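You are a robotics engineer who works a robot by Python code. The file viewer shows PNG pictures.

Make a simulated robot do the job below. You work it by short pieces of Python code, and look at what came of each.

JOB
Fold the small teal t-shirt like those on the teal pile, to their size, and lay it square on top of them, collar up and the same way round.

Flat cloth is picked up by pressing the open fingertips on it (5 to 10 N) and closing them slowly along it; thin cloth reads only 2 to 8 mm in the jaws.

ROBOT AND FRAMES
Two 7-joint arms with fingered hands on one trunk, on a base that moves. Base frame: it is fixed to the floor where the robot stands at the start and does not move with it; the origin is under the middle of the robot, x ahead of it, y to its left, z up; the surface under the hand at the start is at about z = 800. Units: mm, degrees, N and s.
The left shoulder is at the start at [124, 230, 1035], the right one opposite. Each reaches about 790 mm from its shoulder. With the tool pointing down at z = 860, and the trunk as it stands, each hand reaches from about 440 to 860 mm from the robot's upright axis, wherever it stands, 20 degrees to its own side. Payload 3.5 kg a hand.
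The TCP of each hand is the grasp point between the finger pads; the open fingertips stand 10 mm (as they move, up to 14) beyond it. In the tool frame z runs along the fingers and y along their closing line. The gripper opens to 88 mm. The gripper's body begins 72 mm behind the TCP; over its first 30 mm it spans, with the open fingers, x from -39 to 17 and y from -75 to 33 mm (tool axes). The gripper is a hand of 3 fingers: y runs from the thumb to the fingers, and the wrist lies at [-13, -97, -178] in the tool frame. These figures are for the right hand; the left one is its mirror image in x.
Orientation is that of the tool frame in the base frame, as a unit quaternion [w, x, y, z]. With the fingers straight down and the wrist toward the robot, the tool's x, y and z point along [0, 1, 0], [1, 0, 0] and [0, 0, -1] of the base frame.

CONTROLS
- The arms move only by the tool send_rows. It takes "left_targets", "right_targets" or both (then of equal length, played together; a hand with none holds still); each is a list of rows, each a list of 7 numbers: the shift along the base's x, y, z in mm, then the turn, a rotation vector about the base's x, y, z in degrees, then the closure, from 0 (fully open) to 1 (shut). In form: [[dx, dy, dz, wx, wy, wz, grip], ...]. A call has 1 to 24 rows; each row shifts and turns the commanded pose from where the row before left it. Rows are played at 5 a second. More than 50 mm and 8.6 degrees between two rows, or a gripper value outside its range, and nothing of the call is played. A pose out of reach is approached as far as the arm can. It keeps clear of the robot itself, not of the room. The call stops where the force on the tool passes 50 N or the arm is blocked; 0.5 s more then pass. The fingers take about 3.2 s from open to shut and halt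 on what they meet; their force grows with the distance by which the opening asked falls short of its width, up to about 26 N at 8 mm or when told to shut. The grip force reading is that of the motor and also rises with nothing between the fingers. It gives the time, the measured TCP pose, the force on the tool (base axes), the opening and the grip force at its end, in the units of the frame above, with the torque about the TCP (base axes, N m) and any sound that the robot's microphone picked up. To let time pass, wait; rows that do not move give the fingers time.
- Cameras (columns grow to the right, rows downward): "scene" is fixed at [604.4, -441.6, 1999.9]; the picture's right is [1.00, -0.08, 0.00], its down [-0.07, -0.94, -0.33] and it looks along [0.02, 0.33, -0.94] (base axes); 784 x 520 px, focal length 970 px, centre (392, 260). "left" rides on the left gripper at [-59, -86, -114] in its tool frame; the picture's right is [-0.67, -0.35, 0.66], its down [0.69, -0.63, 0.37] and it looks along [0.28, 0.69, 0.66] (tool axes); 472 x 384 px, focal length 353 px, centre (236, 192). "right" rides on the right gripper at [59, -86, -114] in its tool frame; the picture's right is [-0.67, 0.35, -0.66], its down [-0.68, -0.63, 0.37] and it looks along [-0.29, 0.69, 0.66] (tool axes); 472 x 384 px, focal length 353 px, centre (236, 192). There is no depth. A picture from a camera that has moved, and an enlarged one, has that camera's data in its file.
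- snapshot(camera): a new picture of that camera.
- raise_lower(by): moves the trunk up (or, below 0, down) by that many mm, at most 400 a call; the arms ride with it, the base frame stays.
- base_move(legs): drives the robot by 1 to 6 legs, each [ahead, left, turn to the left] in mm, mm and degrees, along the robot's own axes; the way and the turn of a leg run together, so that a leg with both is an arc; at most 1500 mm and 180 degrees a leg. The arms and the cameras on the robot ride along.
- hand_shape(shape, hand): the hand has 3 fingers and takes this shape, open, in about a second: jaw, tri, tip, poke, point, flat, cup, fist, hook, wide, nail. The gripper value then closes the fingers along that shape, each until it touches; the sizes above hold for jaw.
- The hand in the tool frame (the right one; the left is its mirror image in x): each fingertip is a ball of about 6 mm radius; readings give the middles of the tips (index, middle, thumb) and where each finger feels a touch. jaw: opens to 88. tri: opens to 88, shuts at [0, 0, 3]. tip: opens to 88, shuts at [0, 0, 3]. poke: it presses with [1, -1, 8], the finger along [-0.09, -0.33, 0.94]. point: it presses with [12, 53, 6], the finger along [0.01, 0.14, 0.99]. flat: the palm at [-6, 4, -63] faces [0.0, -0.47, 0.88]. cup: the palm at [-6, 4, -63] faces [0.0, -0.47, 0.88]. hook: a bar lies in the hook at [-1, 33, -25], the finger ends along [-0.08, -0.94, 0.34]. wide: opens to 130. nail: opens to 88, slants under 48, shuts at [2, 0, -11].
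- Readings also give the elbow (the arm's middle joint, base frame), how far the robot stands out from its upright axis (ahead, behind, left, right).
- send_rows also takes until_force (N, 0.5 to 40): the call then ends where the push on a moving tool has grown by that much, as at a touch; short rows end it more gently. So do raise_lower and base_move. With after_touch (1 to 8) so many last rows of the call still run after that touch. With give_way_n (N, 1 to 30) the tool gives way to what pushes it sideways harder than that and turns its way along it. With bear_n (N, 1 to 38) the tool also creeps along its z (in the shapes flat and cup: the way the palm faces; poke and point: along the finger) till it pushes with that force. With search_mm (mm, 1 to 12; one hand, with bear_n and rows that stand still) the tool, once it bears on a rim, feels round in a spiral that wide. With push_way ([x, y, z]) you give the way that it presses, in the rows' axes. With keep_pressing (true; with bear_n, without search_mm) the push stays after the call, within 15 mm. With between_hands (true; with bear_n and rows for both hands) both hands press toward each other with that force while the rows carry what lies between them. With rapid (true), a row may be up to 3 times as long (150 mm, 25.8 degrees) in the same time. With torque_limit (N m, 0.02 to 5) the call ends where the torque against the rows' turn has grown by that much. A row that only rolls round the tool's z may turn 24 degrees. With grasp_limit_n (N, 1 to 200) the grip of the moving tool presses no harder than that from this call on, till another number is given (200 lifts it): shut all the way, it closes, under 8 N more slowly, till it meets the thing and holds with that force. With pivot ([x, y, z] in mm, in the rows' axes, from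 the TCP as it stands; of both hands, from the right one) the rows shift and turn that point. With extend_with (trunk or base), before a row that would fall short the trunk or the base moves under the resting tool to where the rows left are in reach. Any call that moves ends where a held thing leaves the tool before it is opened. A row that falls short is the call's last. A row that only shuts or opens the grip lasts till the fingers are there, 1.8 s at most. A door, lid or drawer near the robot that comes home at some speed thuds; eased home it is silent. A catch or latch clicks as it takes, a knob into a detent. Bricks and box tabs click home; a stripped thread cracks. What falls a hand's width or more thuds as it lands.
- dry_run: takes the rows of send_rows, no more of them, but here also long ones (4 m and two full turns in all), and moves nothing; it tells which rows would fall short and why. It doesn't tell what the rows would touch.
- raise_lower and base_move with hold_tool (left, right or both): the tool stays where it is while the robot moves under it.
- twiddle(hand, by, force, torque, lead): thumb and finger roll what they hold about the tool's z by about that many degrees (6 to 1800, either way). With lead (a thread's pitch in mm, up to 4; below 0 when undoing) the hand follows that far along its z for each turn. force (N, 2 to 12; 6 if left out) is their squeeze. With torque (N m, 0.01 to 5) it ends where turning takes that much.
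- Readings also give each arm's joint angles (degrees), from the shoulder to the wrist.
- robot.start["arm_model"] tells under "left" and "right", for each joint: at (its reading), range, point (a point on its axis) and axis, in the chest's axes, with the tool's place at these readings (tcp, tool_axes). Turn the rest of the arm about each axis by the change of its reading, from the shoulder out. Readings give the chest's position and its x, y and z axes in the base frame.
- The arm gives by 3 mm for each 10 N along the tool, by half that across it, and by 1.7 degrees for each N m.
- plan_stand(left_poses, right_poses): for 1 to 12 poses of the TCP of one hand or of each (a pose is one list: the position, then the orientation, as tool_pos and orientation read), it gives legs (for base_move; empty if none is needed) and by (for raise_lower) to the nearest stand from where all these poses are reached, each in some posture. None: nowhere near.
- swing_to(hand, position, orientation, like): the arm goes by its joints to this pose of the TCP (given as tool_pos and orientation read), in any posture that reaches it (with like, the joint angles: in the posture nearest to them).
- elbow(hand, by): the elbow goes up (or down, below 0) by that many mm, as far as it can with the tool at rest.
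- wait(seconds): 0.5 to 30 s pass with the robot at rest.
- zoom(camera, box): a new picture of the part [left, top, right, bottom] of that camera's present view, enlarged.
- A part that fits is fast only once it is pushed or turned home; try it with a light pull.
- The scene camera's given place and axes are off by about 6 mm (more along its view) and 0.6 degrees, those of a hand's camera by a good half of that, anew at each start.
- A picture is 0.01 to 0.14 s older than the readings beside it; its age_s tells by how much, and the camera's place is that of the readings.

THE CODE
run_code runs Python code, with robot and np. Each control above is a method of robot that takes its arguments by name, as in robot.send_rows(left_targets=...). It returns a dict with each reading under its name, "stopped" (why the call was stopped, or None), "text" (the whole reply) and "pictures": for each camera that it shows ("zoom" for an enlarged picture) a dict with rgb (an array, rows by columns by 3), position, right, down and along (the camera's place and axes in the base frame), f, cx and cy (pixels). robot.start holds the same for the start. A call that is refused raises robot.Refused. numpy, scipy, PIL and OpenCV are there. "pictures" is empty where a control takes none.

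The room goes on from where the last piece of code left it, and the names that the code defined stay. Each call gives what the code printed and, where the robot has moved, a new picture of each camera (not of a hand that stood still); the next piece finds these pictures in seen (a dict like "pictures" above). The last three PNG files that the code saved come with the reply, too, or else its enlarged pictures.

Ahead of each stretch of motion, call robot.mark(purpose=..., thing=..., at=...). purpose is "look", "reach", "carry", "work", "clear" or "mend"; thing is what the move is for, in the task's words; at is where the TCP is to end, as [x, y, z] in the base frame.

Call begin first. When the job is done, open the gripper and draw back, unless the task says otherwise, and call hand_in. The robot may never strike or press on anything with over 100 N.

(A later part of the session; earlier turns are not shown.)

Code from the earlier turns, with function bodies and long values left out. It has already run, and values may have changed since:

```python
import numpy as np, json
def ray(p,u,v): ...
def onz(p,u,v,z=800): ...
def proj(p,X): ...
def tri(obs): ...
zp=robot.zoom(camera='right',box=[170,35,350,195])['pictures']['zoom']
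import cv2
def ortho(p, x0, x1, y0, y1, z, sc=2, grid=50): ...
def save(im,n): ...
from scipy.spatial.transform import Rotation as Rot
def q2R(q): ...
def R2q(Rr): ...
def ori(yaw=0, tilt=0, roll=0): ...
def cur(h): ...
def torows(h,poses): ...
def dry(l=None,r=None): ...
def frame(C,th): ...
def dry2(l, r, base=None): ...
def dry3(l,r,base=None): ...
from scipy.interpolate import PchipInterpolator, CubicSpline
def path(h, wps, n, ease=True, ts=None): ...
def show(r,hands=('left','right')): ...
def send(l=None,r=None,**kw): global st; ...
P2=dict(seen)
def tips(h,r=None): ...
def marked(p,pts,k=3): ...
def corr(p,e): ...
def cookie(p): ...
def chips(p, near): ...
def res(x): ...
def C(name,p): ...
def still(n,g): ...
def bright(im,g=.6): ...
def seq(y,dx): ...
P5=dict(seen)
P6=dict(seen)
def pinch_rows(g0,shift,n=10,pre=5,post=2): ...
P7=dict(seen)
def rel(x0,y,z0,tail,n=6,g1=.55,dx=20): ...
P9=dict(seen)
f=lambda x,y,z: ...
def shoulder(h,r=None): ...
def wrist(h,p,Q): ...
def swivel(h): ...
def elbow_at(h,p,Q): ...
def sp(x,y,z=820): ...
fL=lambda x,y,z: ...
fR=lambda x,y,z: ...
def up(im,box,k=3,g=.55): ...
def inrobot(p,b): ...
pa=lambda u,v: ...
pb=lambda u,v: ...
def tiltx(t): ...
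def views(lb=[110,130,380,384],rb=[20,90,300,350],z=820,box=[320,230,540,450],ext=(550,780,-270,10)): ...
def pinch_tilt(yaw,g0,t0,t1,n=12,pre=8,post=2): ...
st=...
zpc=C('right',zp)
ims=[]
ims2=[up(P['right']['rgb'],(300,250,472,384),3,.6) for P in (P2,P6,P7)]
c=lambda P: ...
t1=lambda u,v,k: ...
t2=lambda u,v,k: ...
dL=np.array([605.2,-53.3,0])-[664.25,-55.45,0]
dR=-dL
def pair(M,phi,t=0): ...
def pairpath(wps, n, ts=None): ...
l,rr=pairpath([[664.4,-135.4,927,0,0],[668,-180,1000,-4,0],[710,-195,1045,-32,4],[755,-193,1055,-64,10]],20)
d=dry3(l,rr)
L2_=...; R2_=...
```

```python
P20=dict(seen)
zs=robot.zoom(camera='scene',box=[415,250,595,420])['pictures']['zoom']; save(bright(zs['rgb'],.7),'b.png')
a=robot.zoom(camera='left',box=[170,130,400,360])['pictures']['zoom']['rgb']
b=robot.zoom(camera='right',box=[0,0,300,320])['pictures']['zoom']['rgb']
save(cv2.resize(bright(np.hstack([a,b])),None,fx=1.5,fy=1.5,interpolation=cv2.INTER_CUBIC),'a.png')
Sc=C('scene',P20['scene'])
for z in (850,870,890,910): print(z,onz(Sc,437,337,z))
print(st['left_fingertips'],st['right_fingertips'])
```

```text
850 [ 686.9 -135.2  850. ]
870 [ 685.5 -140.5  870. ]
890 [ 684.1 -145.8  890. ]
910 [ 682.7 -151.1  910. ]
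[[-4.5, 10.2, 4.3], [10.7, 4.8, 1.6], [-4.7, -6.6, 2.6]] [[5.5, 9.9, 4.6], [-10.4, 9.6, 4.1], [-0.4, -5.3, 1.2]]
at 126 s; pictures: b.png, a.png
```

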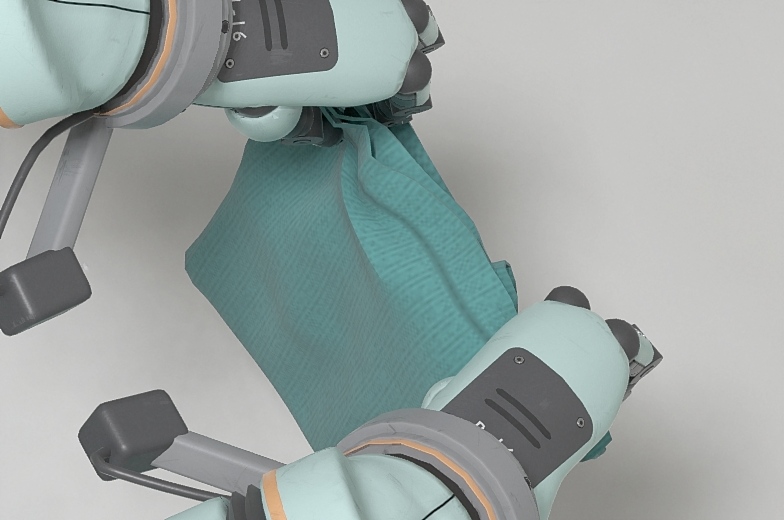

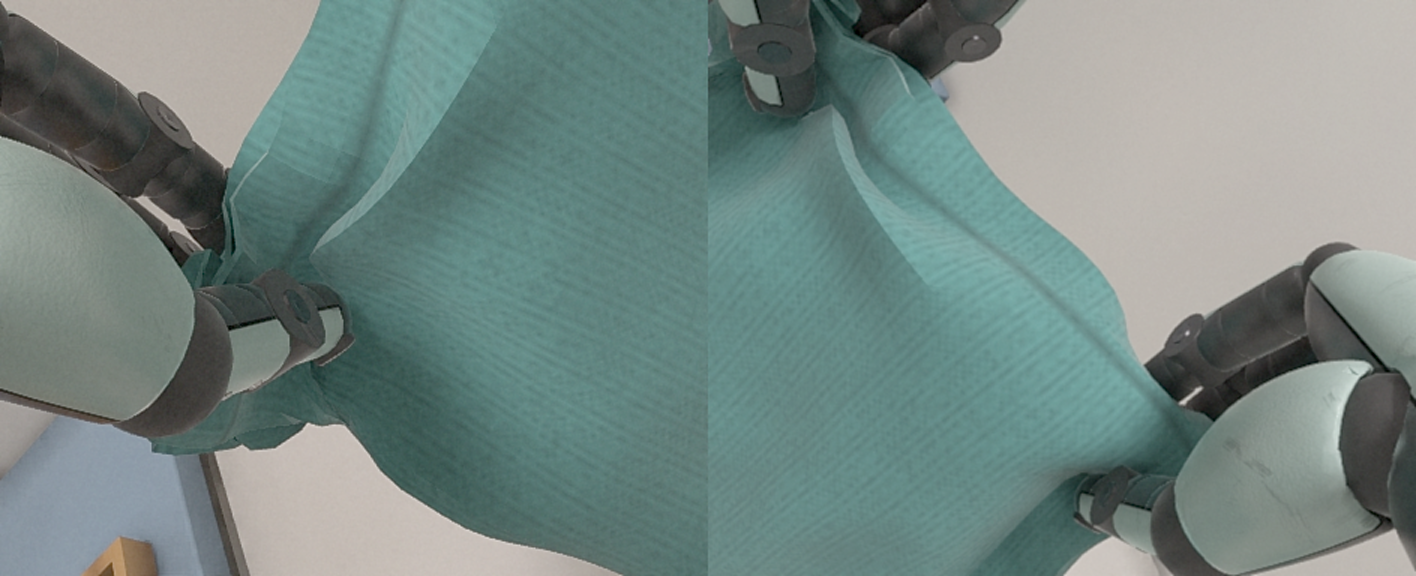

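```python
l,rr=pairpath([[755,-193,1055,-64,10],[800,-171,1055,-64,50]],10)
d=dry3(l,rr); print(d)
if d.startswith('every'): send(l,rr)
zs=robot.zoom(camera='scene',box=[430,220,650,440])['pictures']['zoom']; save(bright(zs['rgb'],.7),'b.png')
```

```text
every row is in reach
stopped None clock 128.7
left tool_pos=[775.9, -118.3, 1055.0] wrist_force=[-1.2, 5.3, -0.1] opening=1.0 grip_force=26.3 elbow=[429.0, 80.0, 1138.0] joint angles=[124.4, 50.1, -85.9, 107.9, 50.4, -92.8, 110.2]
right tool_pos=[823.0, -225.5, 1054.5] wrist_force=[3.4, 0.4, -2.4] opening=3.7 grip_force=25.6 elbow=[611.0, -624.0, 1132.0] joint angles=[121.5, 68.7, -89.1, 113.6, 33.7, -61.8, 105.0]
  > left joints allow a turn about the tool's z of: [60.0, -60.0]
  > right joints allow a turn about the tool's z of: [70.0, -250.0]
at 129 s; pictures: scene, right, left, b.png
```

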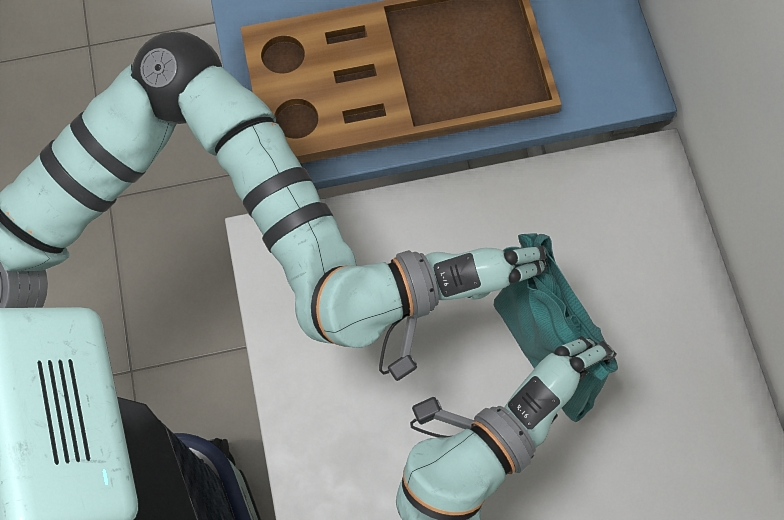

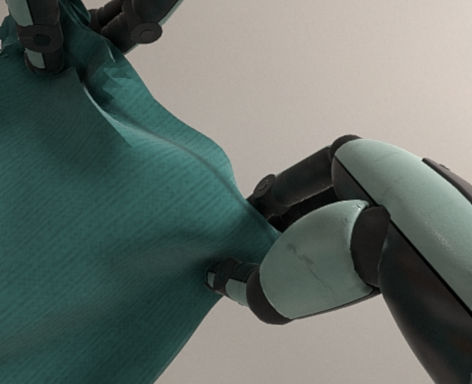

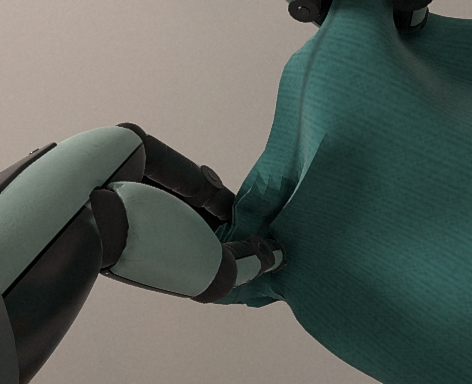

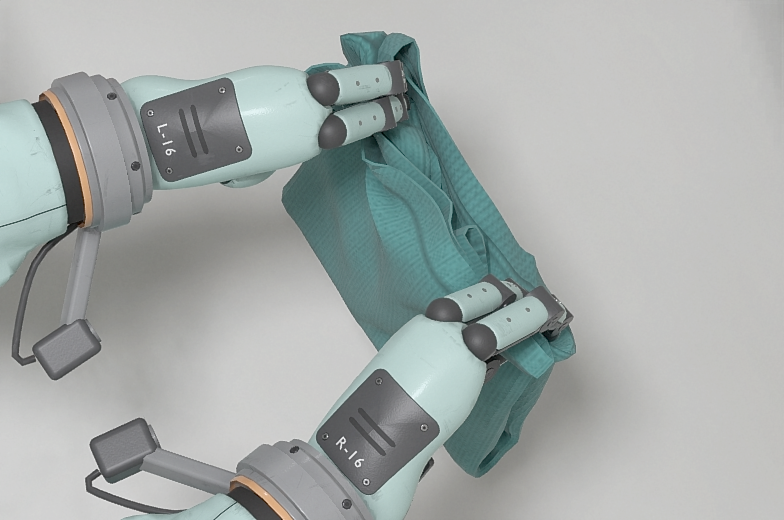

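```python
P21=dict(seen); zsc=C('scene',zs)
M=(cur('left')[0]+cur('right')[0])/2; print(M)
fw=np.array([np.cos(np.radians(26)),np.sin(np.radians(26)),0]); lf=np.array([-fw[1],fw[0],0])
for z in (860,880,900,920):
    a=onz(zsc,283,197,z)-M; b=onz(zsc,476,477,z)-M
    print(z,'left corner fwd,left',round(a@fw),round(a@lf),' right corner',round(b@fw),round(b@lf))
for t in tips('left')+tips('right'): print(proj(zsc,t))
z2=robot.zoom(camera='scene',box=[505,225,625,385])['pictures']['zoom']; save(cv2.resize(bright(z2['rgb'],.7),None,fx=1.6,fy=1.6,interpolation=cv2.INTER_CUBIC),'b.png')
```

```text
[ 799.5 -171.9 1054.8]
860 left corner fwd,left -5 81  right corner -1 -90
880 left corner fwd,left -10 77  right corner -6 -91
900 left corner fwd,left -15 73  right corner -11 -93
920 left corner fwd,left -20 69  right corner -16 -94
[396.1 104.7]
[379.4  80.2]
[364.9 115.3]
[522.4 304.1]
[549.  326.2]
[509.3 340. ]
at 130 s; pictures: b.png
```

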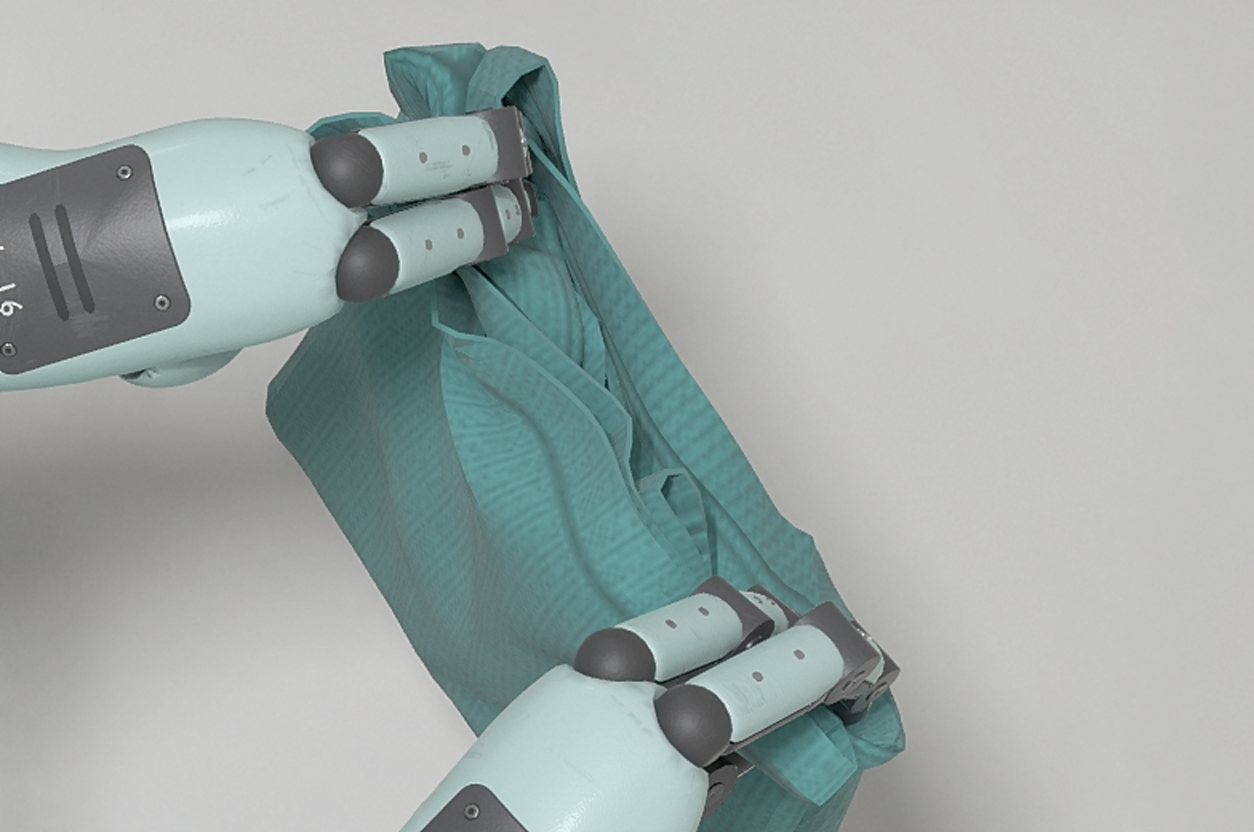

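```python
robot.mark(purpose='carry',thing='folded teal t-shirt',at=[878,-623,1055])
st=robot.base_move(legs=[[76,-112,-29.8]]); show(st); print(st['robot x, y, heading'])
```

```text
stopped None clock 131.9
left tool_pos=[888.3, -563.4, 1054.1] wrist_force=[0.2, 5.0, 0.0] opening=1.0 grip_force=26.2 elbow=[684.0, -219.0, 1137.0] joint angles=[124.3, 50.1, -86.0, 107.8, 50.3, -92.7, 110.2]
right tool_pos=[876.3, -680.1, 1054.0] wrist_force=[2.5, -1.0, -1.1] opening=3.7 grip_force=25.4 elbow=[494.0, -921.0, 1132.0] joint angles=[121.5, 68.7, -89.1, 113.5, 33.7, -61.6, 104.9]
[232.3, -452.3, -11.4]
at 132 s; pictures: scene, right, left
```

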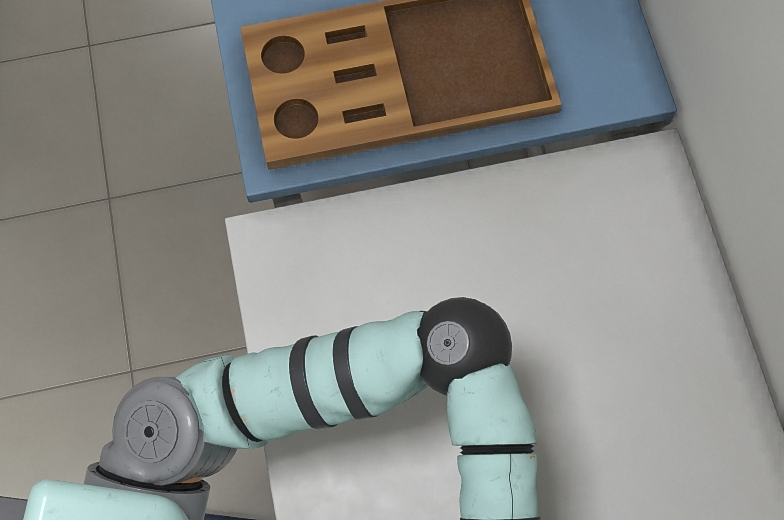

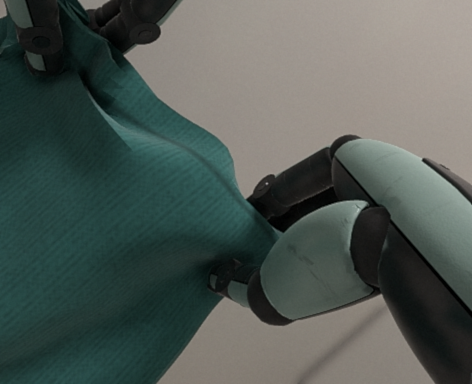

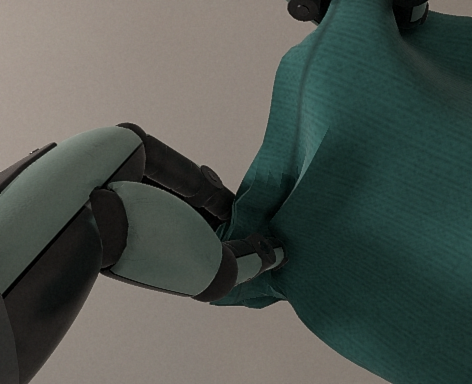

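```python
M=(cur('left')[0]+cur('right')[0])/2; print(M)
for xf,t in [(1062,55),(1070,60),(1078,65),(1070,55)]:
    L2_,R2_=zip(*[pair(m,-89.5,tt) for m,tt in [((980,-660,1052),53),((xf,-675.5,1040),t),((xf-8,-675.5,1020),t),((1000,-674,960),50),((920,-672,884),40),((840,-670,890),30)]])
    print(xf,t,dry3(list(L2_),list(R2_)))
for h,p in zip(('left','right'),pair((920,-672,884),-89.5,40)): print(h,elbow_at(h,p[0],p[1]))
```

```text
[ 882.3 -621.8 1054. ]
1062 55 every row is in reach
1070 60 every row is in reach
1078 65 every row is in reach
1070 55 every row is in reach
left (array([ 700.4, -296.3, 1053.8]), array([ 740.4, -569.1,  964.6]))
right (array([ 515.4, -931.1, 1052.9]), array([ 733.6, -765.6,  961.1]))
at 132 s; pictures: scene
```

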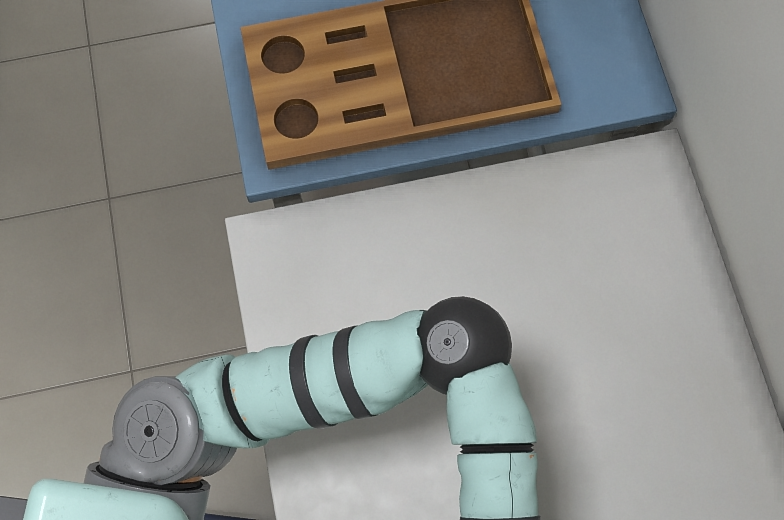

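```python
robot.mark(purpose='carry',thing='folded teal t-shirt',at=[921,-672,886])
l,rr=pairpath([[882.3,-621.8,1054,-93.4,50],[985,-663,1054,-90.5,55],[1070,-675.5,1043,-89.5,60]],12)
d=dry3(l,rr); print(d)
if d.startswith('every'):
    send(l,rr)
    l,rr=pairpath([[1070,-675.5,1043,-89.5,60],[1021,-674.5,1000,-89.5,55],[976,-673.5,955,-89.5,49],[942,-672.5,916,-89.5,43],[927,-672,893,-89.5,40]],18)
    d=dry3(l,rr); print(d)
    if d.startswith('every'): send(l,rr)
```

```text
every row is in reach
stopped None clock 135.3
left tool_pos=[1072.8, -616.7, 1043.1] wrist_force=[-0.1, 4.4, -0.6] opening=1.0 grip_force=26.2 elbow=[685.0, -350.0, 1077.0] joint angles=[119.4, 23.1, -94.4, 44.4, 23.4, -52.7, 99.3]
right tool_pos=[1069.5, -734.3, 1042.0] wrist_force=[1.0, -1.6, -2.1] opening=3.7 grip_force=26.0 elbow=[585.0, -835.0, 1043.0] joint angles=[105.9, 42.0, -73.8, 50.2, -11.5, -14.4, 100.2]
  > left joints allow a turn about the tool's z of: [40.0, -20.0]
  > right joints allow a turn about the tool's z of: [60.0, -30.0]
every row is in reach
stopped None clock 139.5
left tool_pos=[927.2, -611.9, 893.3] wrist_force=[-0.2, 4.3, 0.1] opening=1.0 grip_force=26.8 elbow=[704.0, -290.0, 1044.0] joint angles=[109.9, 32.8, -88.7, 87.3, 42.7, -88.0, 113.5]
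right tool_pos=[924.2, -730.6, 894.2] wrist_force=[1.4, -3.3, -0.7] opening=3.1 grip_force=26.1 elbow=[513.0, -930.0, 1049.0] joint angles=[101.1, 64.3, -88.1, 97.9, 14.8, -39.7, 101.4]
  > left joints allow a turn about the tool's z of: [60.0, -60.0]
  > right joints allow a turn about the tool's z of: [60.0, -260.0]
at 140 s; pictures: scene, right, left
```

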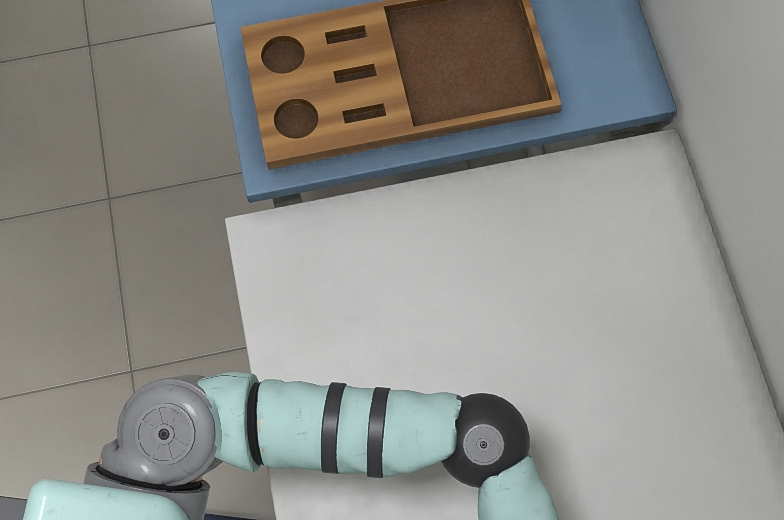

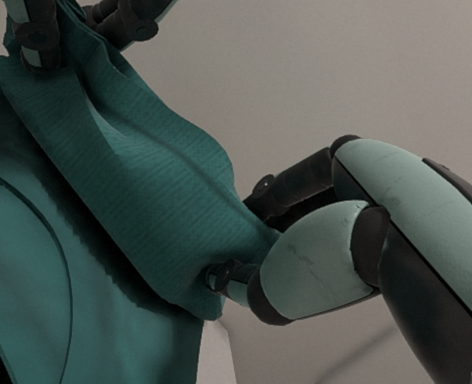

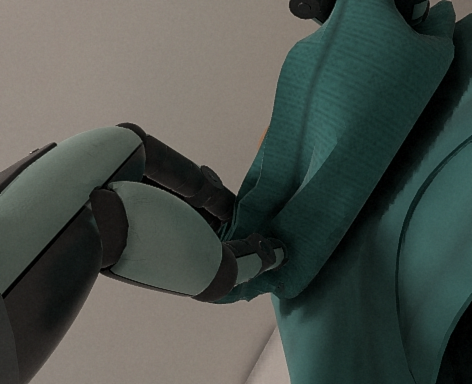

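```python
P22=dict(seen); Lc=C('left',P22['left']); Rc=C('right',P22['right'])
print(Lc['position'],Rc['position'])
for x in (930,950,980,1000,1040):
    o,d_=ray(Lc,265,138); print(x,o+d_*(x-o[0])/d_[0])
def front(p,x,y0=-800,y1=-540,z0=800,z1=960,sc=4,grid=25):
    zs_=np.arange(z1,z0,-1/sc); ys=np.arange(y1,y0,-1/sc); Z,Y=np.meshgrid(zs_,ys,indexing='ij')
    D=np.stack([np.full_like(Z,x),Y,Z],-1)-p['position']; w=D@p['along']
    u=p['cx']+p['f']*(D@p['right'])/w; v=p['cy']+p['f']*(D@p['down'])/w; u[w<=0]=-1e4
    im=bright(cv2.remap(np.ascontiguousarray(p['rgb']),(u-.5).astype('f4'),(v-.5).astype('f4'),cv2.INTER_CUBIC),.65); ov=im.copy()
    for z in range(int(np.ceil(z0/grid))*grid,z1,grid):
        r_=int((z1-z)*sc); cv2.line(ov,(0,r_),(im.shape[1],r_),(255,255,0),1)
        for q in (im,ov): cv2.putText(q,str(z),(2,r_-2),0,.4,(255,0,0),1)
    for y in range(int(np.ceil(y0/grid))*grid,y1,grid):
        c_=int((y1-y)*sc); cv2.line(ov,(c_,0),(c_,im.shape[0]),(255,255,0),1)
        for q in (im,ov): cv2.putText(q,str(y),(c_+2,12),0,.4,(255,0,0),1)
    return cv2.addWeighted(im,.75,ov,.25,0)
save(front(Lc,940),'a.png'); save(front(Rc,940),'b.png')
```

```text
[ 772.6 -638.6  917.5] [ 776.  -689.3  919.6]
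930 [ 930.  -658.7  914.3]
950 [ 950.  -661.2  913.9]
980 [ 980.  -665.   913.3]
1000 [1000.  -667.6  912.8]
1040 [1040.  -672.7  912. ]
at 140 s; pictures: a.png, b.png
```

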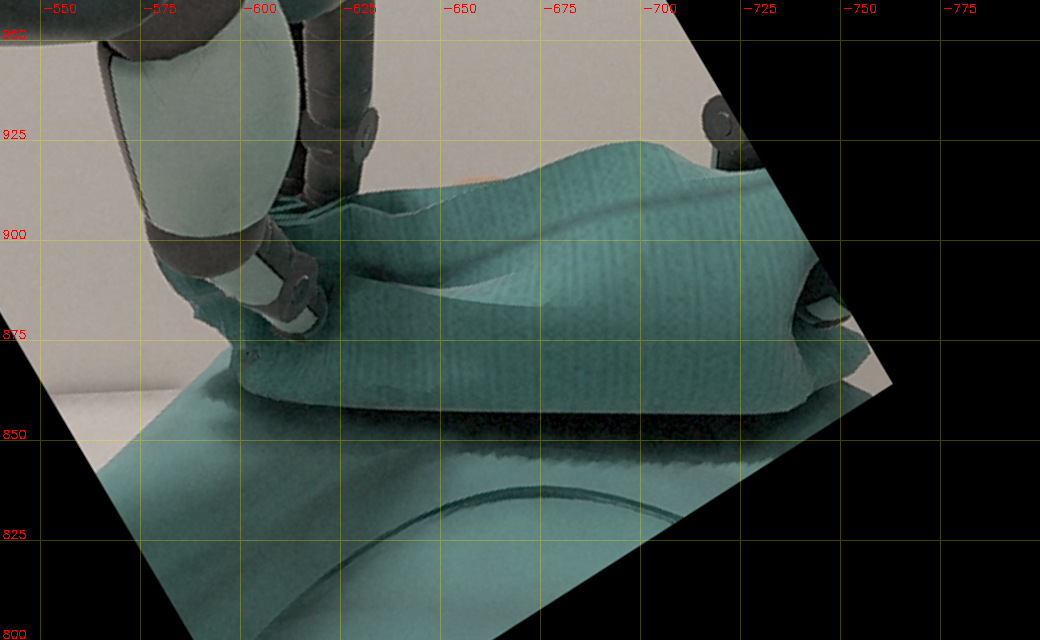

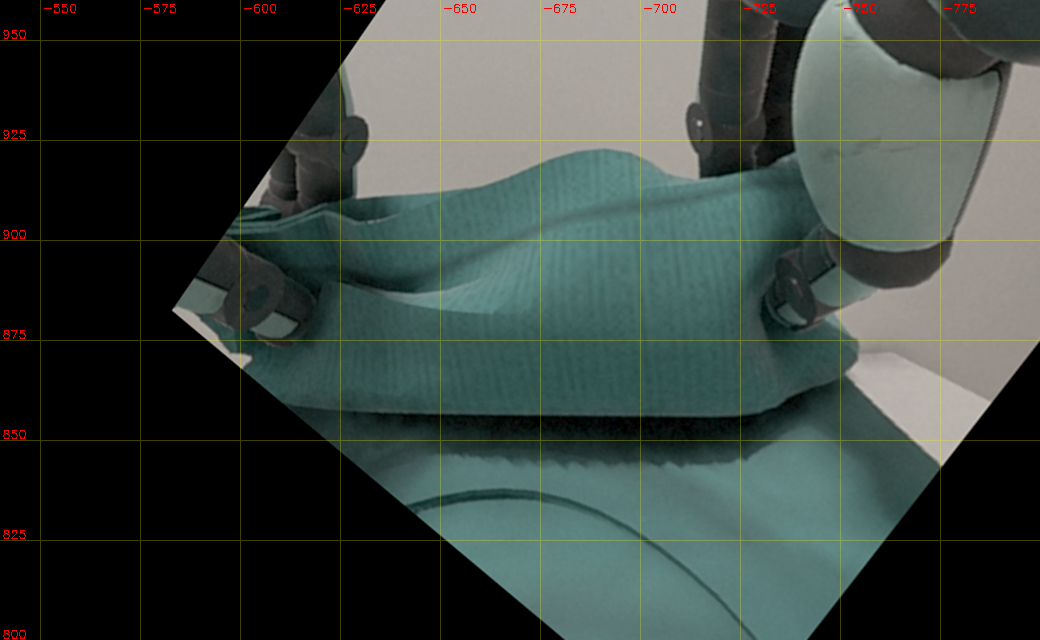

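```python
robot.mark(purpose='look',thing='folded teal t-shirt on the pile',at=[925,-672,895])
l,rr=pairpath([[925.7,-671.3,893.7,-89.5,40],[924,-672,896,-89.5,3]],9)
d=dry3(l,rr); print(d)
if d.startswith('every'): send(l,rr)
```

```text
every row is in reach
stopped None clock 142.1
left tool_pos=[926.0, -613.5, 896.0] wrist_force=[-0.9, 1.5, 0.8] opening=0.7 grip_force=26.5 elbow=[699.0, -308.0, 1066.0] joint angles=[113.7, 30.4, -78.1, 64.5, 87.6, -78.9, 79.3]
right tool_pos=[923.0, -730.7, 895.8] wrist_force=[1.4, 0.5, 0.8] opening=2.4 grip_force=26.6 elbow=[551.0, -851.0, 1139.0] joint angles=[127.3, 51.3, -114.5, 71.1, 120.5, -40.4, 29.1]
  > left joints allow a turn about the tool's z of: [70.0, -50.0]
  > right joints allow a turn about the tool's z of: [60.0, -50.0]
at 142 s; pictures: scene, right, left
```

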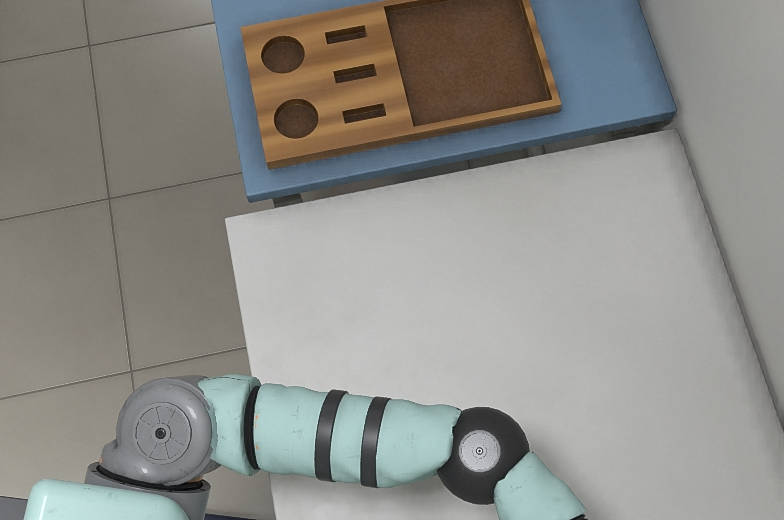

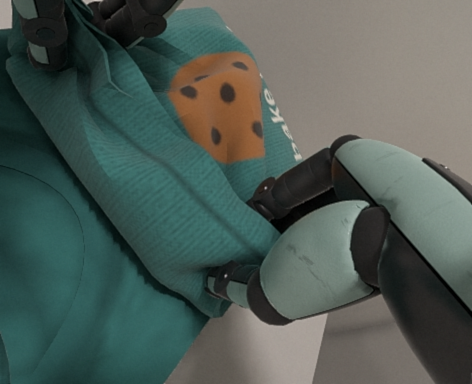

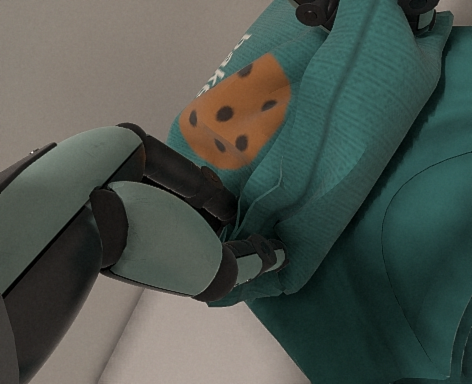

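```python
P23=dict(seen); Lc=C('left',P23['left']); Rc=C('right',P23['right']); print(Lc['position'],Rc['position'])
def upright(p,pitch=35,f=900,W=1000,H=760,yaw=0,g=.7):
    Rz=Rot.from_euler('z',yaw,degrees=True); a=Rz.apply([np.cos(np.radians(pitch)),0,-np.sin(np.radians(pitch))]); r_=Rz.apply([0,-1,0]); dn=np.cross(a,r_)
    v,u=np.mgrid[0:H,0:W]; D=a+((u+.5-W/2)/f)[...,None]*r_+((v+.5-H/2)/f)[...,None]*dn
    w=D@p['along']; uu=p['cx']+p['f']*(D@p['right'])/w; vv=p['cy']+p['f']*(D@p['down'])/w
    im=bright(cv2.remap(np.ascontiguousarray(p['rgb']),(uu-.5).astype('f4'),(vv-.5).astype('f4'),cv2.INTER_CUBIC),g)
    return dict(position=p['position'],right=r_,down=dn,along=a,f=f,cx=W/2,cy=H/2,rgb=im)
UL=upright(Lc,50,650,900,800,-8); UR=upright(Rc,50,650,900,800,8)
save(UL['rgb'],'a.png'); save(UR['rgb'],'b.png')
for n,a,b in [('centre',(225,114),(227,93)),('nearR',(269,105),(216,136)),('nearL',(242,143),(189,92)),('midR',(245,70),(257,129)),('L',(221,145),(201,78)),('farL',(193,118),(240,65))]:
    print(n,tri([(Lc,*a),(Rc,*b)]))
```

```text
[ 817.  -638.6 1008.7] [ 821.  -689.2 1006.3]
centre (array([ 990.9, -666. ,  905.3]), [array([1.2, 0.7]), array([ 1.1, -0.9])])
nearR (array([ 974.2, -681.6,  894.6]), [array([0.8, 0.5]), array([ 0.9, -0.6])])
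nearL (array([ 971.5, -655.9,  898.8]), [array([1.1, 0.6]), array([ 1.1, -0.8])])
midR (array([ 987. , -691.2,  910.6]), [array([1.6, 1. ]), array([ 1.6, -1.2])])
L (array([ 992.5, -650.3,  896.1]), [array([1.1, 0.7]), array([ 1.1, -0.9])])
farL (array([1011.9, -655.9,  910.6]), [array([1.2, 0.7]), array([ 1.2, -0.9])])
at 142 s; pictures: a.png, b.png
```

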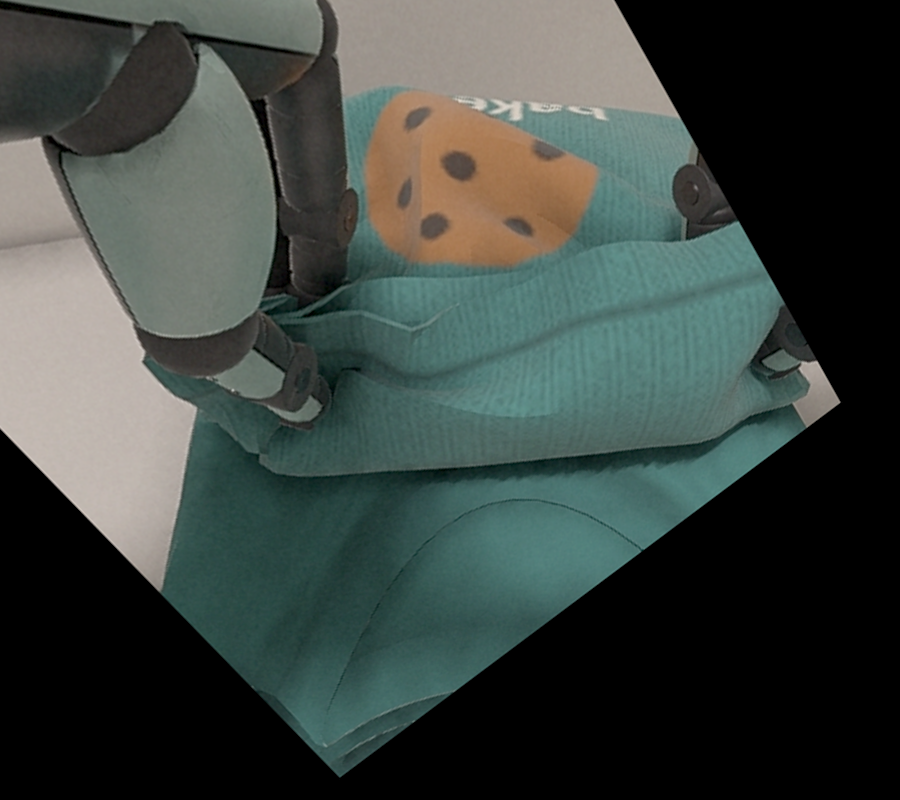

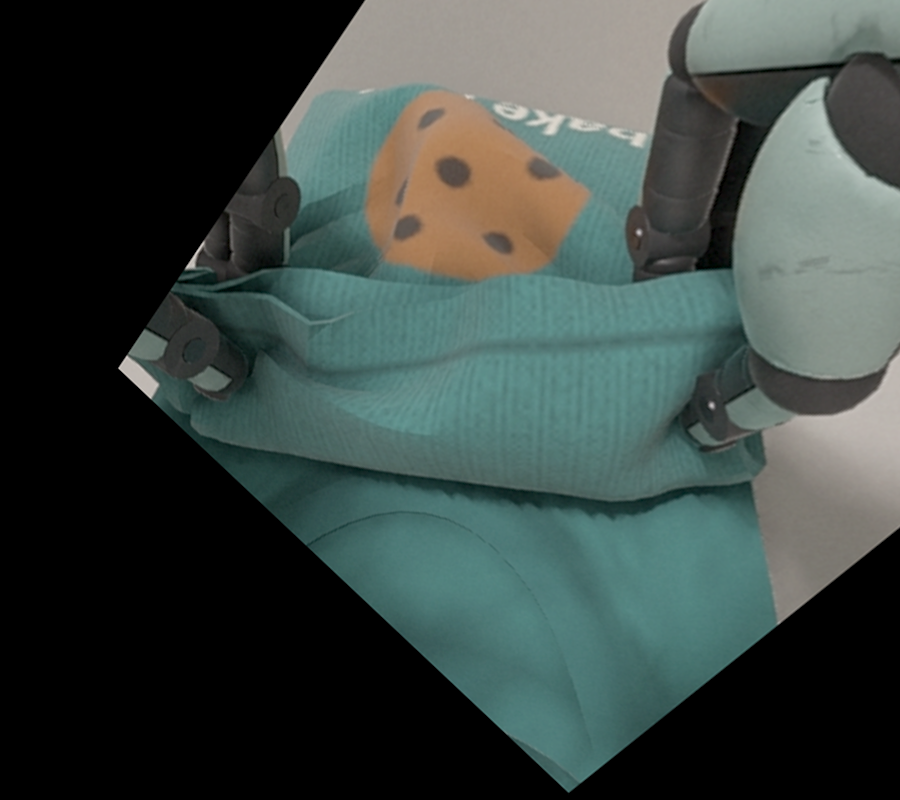

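```python
print('b',tri([(UL,603,113),(UR,640,139)]),'k',tri([(UL,505,107),(UR,535,120)]))
for z in (875,885,895): print(z,onz(UR,325,93,z),onz(UR,647,131,z),onz(UL,680,117,z),onz(UR,290,160,z))
print('pile neckline',tri([(UL,525,499),(UR,425,513)]),'tip',onz(UL,325,745,848))
print('lower bend L',tri([(UL,268,460),(UR,193,425)]),'R',tri([(UL,808,388),(UR,763,465)]))
```

```text
b (array([1030.1, -722.6,  898.7]), [array([-0. ,  1.5]), array([ 0.2, -1.6])]) k (array([1031.9, -687.9,  902. ]), [array([0.1, 2.3]), array([ 0.2, -2.4])])
875 [1095.8 -595.4  875. ] [1081.6 -732.9  875. ] [1069.3 -772.3  875. ] [1040.1 -596.7  875. ]
885 [1074.9 -602.6  885. ] [1061.8 -729.6  885. ] [1050.4 -762.3  885. ] [1023.4 -603.7  885. ]
895 [1054.  -609.7  895. ] [1041.9 -726.3  895. ] [1031.6 -752.3  895. ] [1006.7 -610.8  895. ]
pile neckline (array([ 904.3, -671. ,  859.6]), [array([-0.1, -0.5]), array([-0. ,  0.5])]) tip [ 854.8 -615.8  848. ]
lower bend L (array([ 919.1, -605.1,  867.6]), [array([0.7, 4.1]), array([ 0.2, -4. ])]) R (array([ 919.8, -752.2,  874.5]), [array([-0.3, -2.2]), array([-0.2,  2.5])])
at 142 s; pictures: none, as the robot has not moved
```

```python
robot.mark(purpose='carry',thing='folded teal t-shirt',at=[918,-672,886])
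def pg(M,phi,t,g):
    a,b=pair(M,phi,t); return (a[0],a[1],g),(b[0],b[1],g)
seqs=[((923,-672,894),7,1),((921,-672,891),11,1),((919,-672,888),15,1),((918,-672,886),18,1)]
for i in range(1,8):
    u=i/7; seqs.append(((918-19*u,-672,886-2*u),18-4*u,1-.5*u))
seqs+=[((893,-672,884),12,.5),((886,-672,884),10,.5),((879,-672,884),8,.5)]
l,rr=map(list,zip(*[pg(m,-89.5,t,g) for m,t,g in seqs]))
d=dry3(l,rr); print(d)
if d.startswith('every'): send(l,rr)
def look2(pitch=50,f=650):
    global UL,UR,Lc,Rc
    Lc=C('left',robot.snapshot(camera='left')['pictures']['left']); Rc=C('right',robot.snapshot(camera='right')['pictures']['right'])
    UL=upright(Lc,pitch,f,900,800,-8); UR=upright(Rc,pitch,f,900,800,8); save(UL['rgb'],'a.png'); save(UR['rgb'],'b.png')
look2(42); print(tips('left'),tips('right'))
```

```text
every row is in reach
stopped None clock 146.1
left tool_pos=[880.5, -612.0, 884.0] wrist_force=[-0.6, 1.3, 0.6] opening=43.5 grip_force=0.1 elbow=[700.0, -288.0, 1074.0] joint angles=[114.7, 34.7, -83.0, 82.4, 80.9, -82.7, 96.8]
right tool_pos=[877.2, -731.4, 884.8] wrist_force=[2.4, -0.7, 0.6] opening=43.9 grip_force=0.0 elbow=[518.0, -877.0, 1166.0] joint angles=[133.9, 58.9, -123.5, 91.8, 92.1, -28.7, 54.2]
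  > left joints allow a turn about the tool's z of: [100.0, -70.0]
  > right joints allow a turn about the tool's z of: [60.0, 0.0]
[array([ 905. , -626.2,  884.6]), array([ 910.8, -611.5,  884.9]), array([ 854.9, -603.4,  877.6])] [array([ 904.2, -720.1,  885.9]), array([ 906.9, -733.5,  885.5]), array([ 849.1, -737.4,  877.5])]
at 146 s; pictures: scene, right, left, a.png, b.png
```

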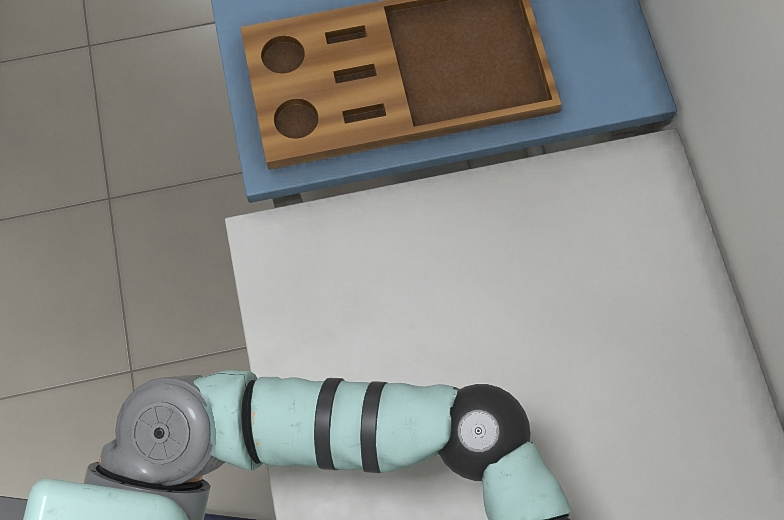

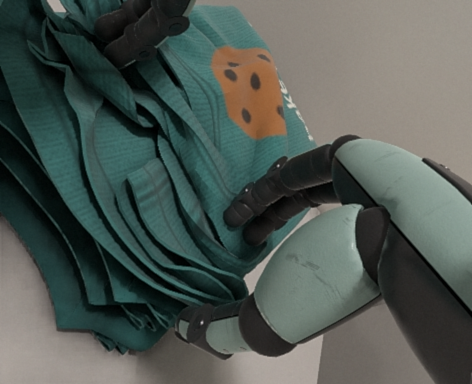

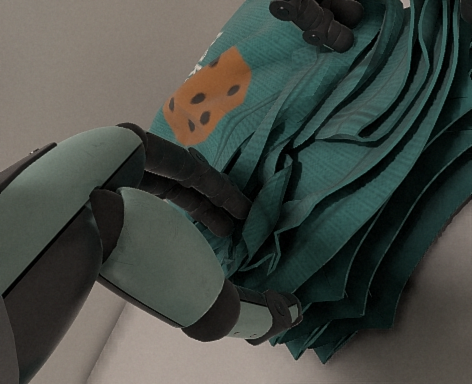

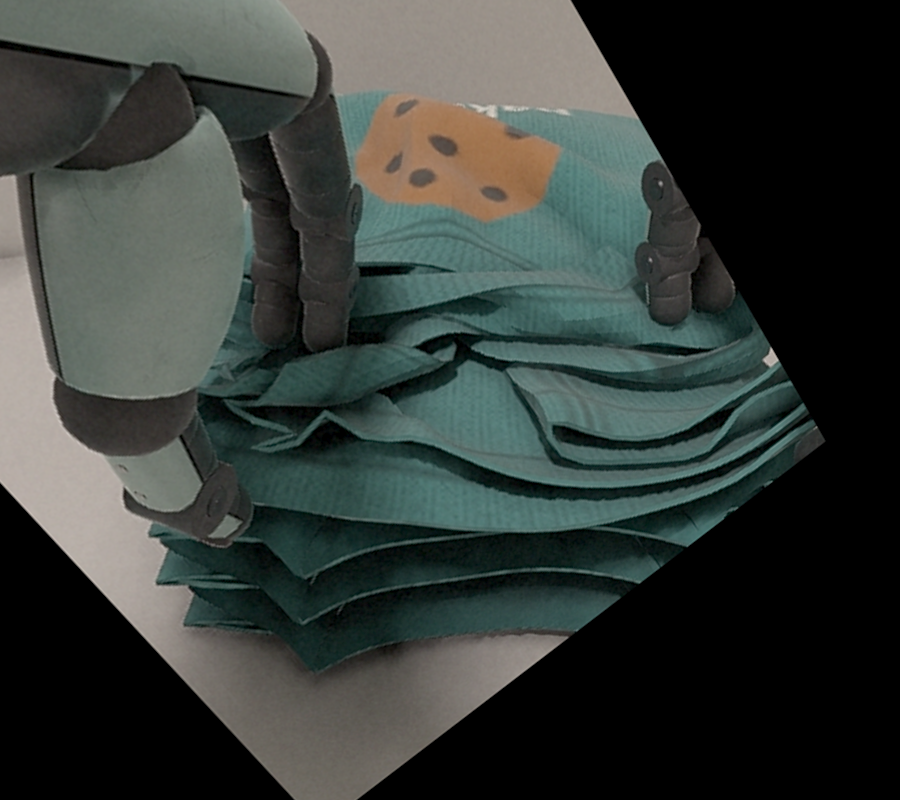

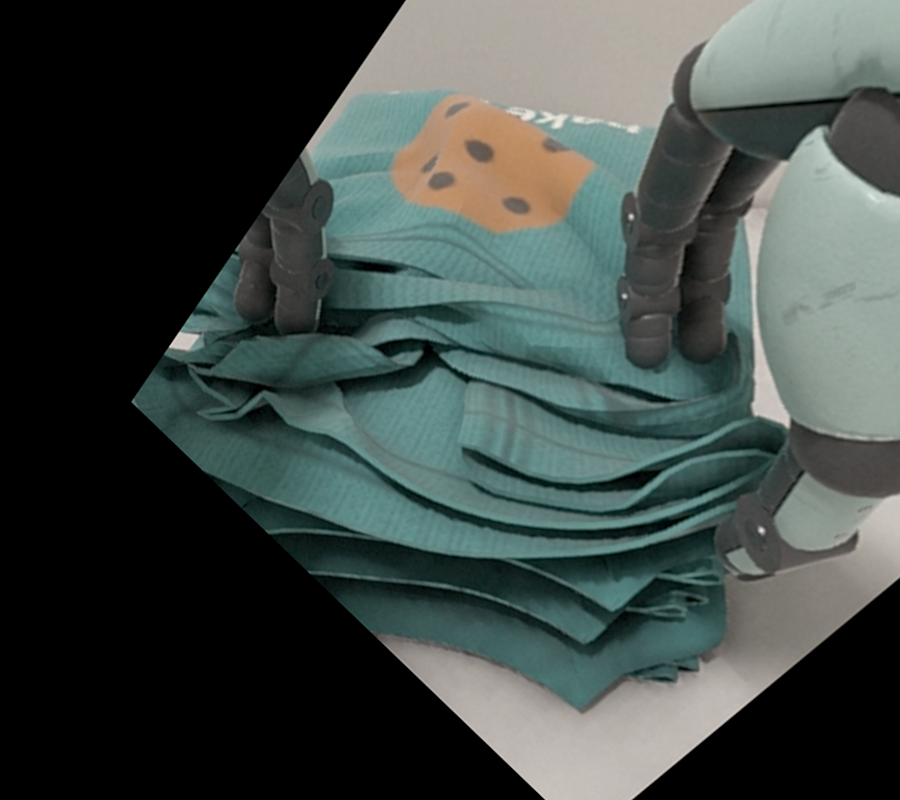

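```python
show(st)
zl=C('left',robot.zoom(camera='left',box=[180,20,420,300])['pictures']['zoom'])
zr=C('right',robot.zoom(camera='right',box=[50,20,300,320])['pictures']['zoom'])
ZL=upright(zl,42,1300,1300,640,-8,.6); ZR=upright(zr,42,1300,1300,640,8,.6)
save(ZL['rgb'],'a.png'); save(ZR['rgb'],'b.png')
```

```text
stopped None clock 146.1
left tool_pos=[880.5, -612.0, 884.0] wrist_force=[-0.6, 1.3, 0.6] opening=43.5 grip_force=0.1 elbow=[700.0, -288.0, 1074.0] joint angles=[114.7, 34.7, -83.0, 82.4, 80.9, -82.7, 96.8]
right tool_pos=[877.2, -731.4, 884.8] wrist_force=[2.4, -0.7, 0.6] opening=43.9 grip_force=0.0 elbow=[518.0, -877.0, 1166.0] joint angles=[133.9, 58.9, -123.5, 91.8, 92.1, -28.7, 54.2]
  > left joints allow a turn about the tool's z of: [100.0, -70.0]
  > right joints allow a turn about the tool's z of: [60.0, 0.0]
at 147 s; pictures: a.png, b.png
```

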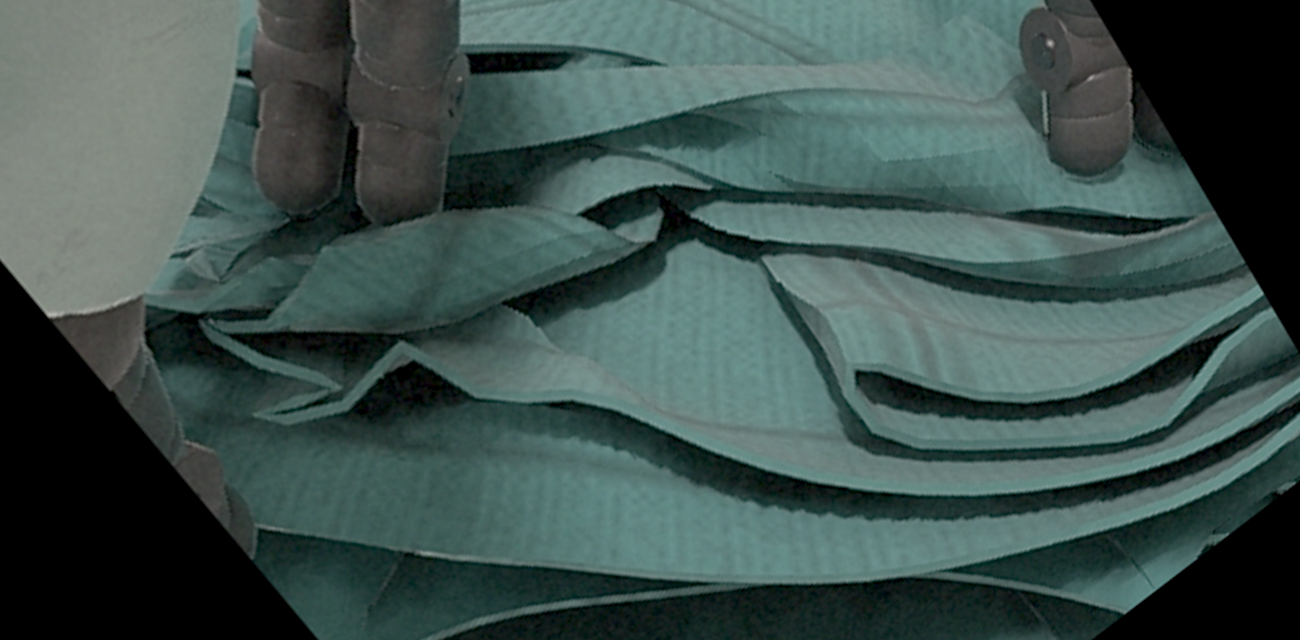

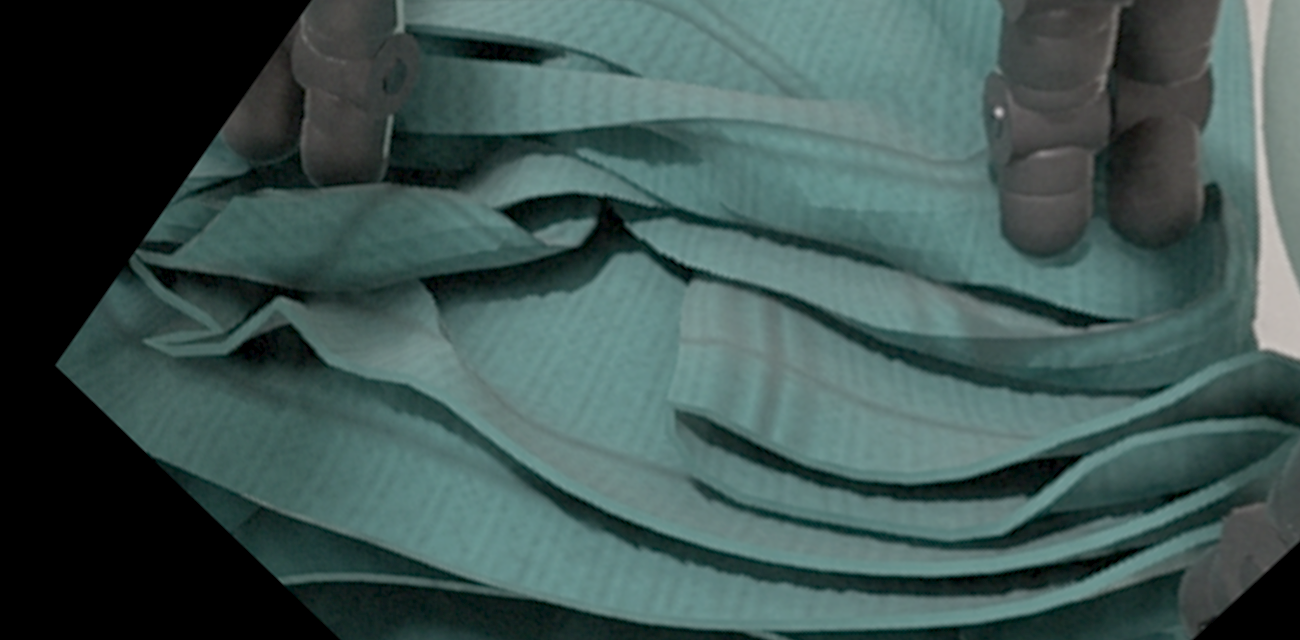

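```python
for n,a,b in [('slit end',(665,66),(642,77)),('slit mid',(565,66),(550,58)),('sleeve junction',(662,197),(607,203)),('R flap corner',(855,370),(676,407)),('R flap far',(763,256),(688,281)),('L crumple',(403,343),(280,298)),('L flap corner',(203,321),(133,256)),('L tip',(255,415),(146,342)),('stitch',(985,103),(950,162)),('loop front',(775,176),(720,204)),('rib inner',(595,146),(575,148)),('rib right end',(905,62),(860,100))]:
    print(n,tri([(ZL,*a),(ZR,*b)]))
for n,a,b in [('cookie',(443,145),(479,151)),('dot',(493,194),(516,205)),('dot',(421,177),(441,180)),('dot far',(406,106),(456,108)),('neck stitch',(440,223),(440,224))]:
    print(n,tri([(UL,*a),(UR,*b)]))
save(np.hstack([bright(ortho(Lc,820,1100,-790,-560,882,2.8,25),.65),bright(ortho(Rc,820,1100,-790,-560,882,2.8,25),.65)]),'o1.png')
```

```text
slit end (array([ 930.5, -664.5,  884. ]), [array([0.4, 4.5]), array([ 0.2, -4.6])])
slit mid (array([ 934.8, -649.8,  883. ]), [array([0.2, 2.2]), array([ 0.1, -2.2])])
sleeve junction (array([ 914.2, -661.7,  872.2]), [array([0.3, 2.5]), array([ 0.1, -2.6])])
R flap corner (array([ 867.1, -677.6,  880.2]), [array([0.4, 2.5]), array([ 0.2, -2.6])])
R flap far (array([ 903.5, -674.9,  868.1]), [array([0.4, 3.2]), array([ 0.2, -3.3])])
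L crumple (array([ 883.1, -624.7,  876.5]), [array([0.4, 3.4]), array([ 0.2, -3.3])])
L flap corner (array([ 894.7, -598.4,  872. ]), [array([1.5, 9.1]), array([ 0.1, -8.7])])
L tip (array([ 881.2, -605.3,  868.1]), [array([0.6, 4.4]), array([ 0.3, -4.2])])
stitch (array([ 914.4, -708.8,  884. ]), [array([0.2, 3. ]), array([ 0.3, -3.2])])
loop front (array([ 912.8, -678.2,  875.1]), [array([0.4, 4. ]), array([ 0.2, -4.2])])
rib inner (array([ 931.6, -653.7,  869.7]), [array([0.6, 4.9]), array([ 0.2, -5. ])])
rib right end (array([ 914.7, -695.9,  892. ]), [array([0. , 0.7]), array([ 0.1, -0.8])])
cookie (array([ 987.7, -667.8,  900.6]), [array([0.2, 2.2]), array([ 0.1, -2.3])])
dot (array([ 969. , -682.4,  890.5]), [array([0.1, 1.6]), array([ 0.1, -1.6])])
dot (array([ 966.7, -657.8,  898.6]), [array([0.2, 2.2]), array([ 0. , -2.2])])
dot far (array([1008.4, -657.1,  907.6]), [array([0.2, 2. ]), array([ 0., -2.])])
neck stitch (array([ 943.6, -661. ,  894.5]), [array([0. , 0.3]), array([ 0. , -0.3])])
at 147 s; pictures: o1.png
```

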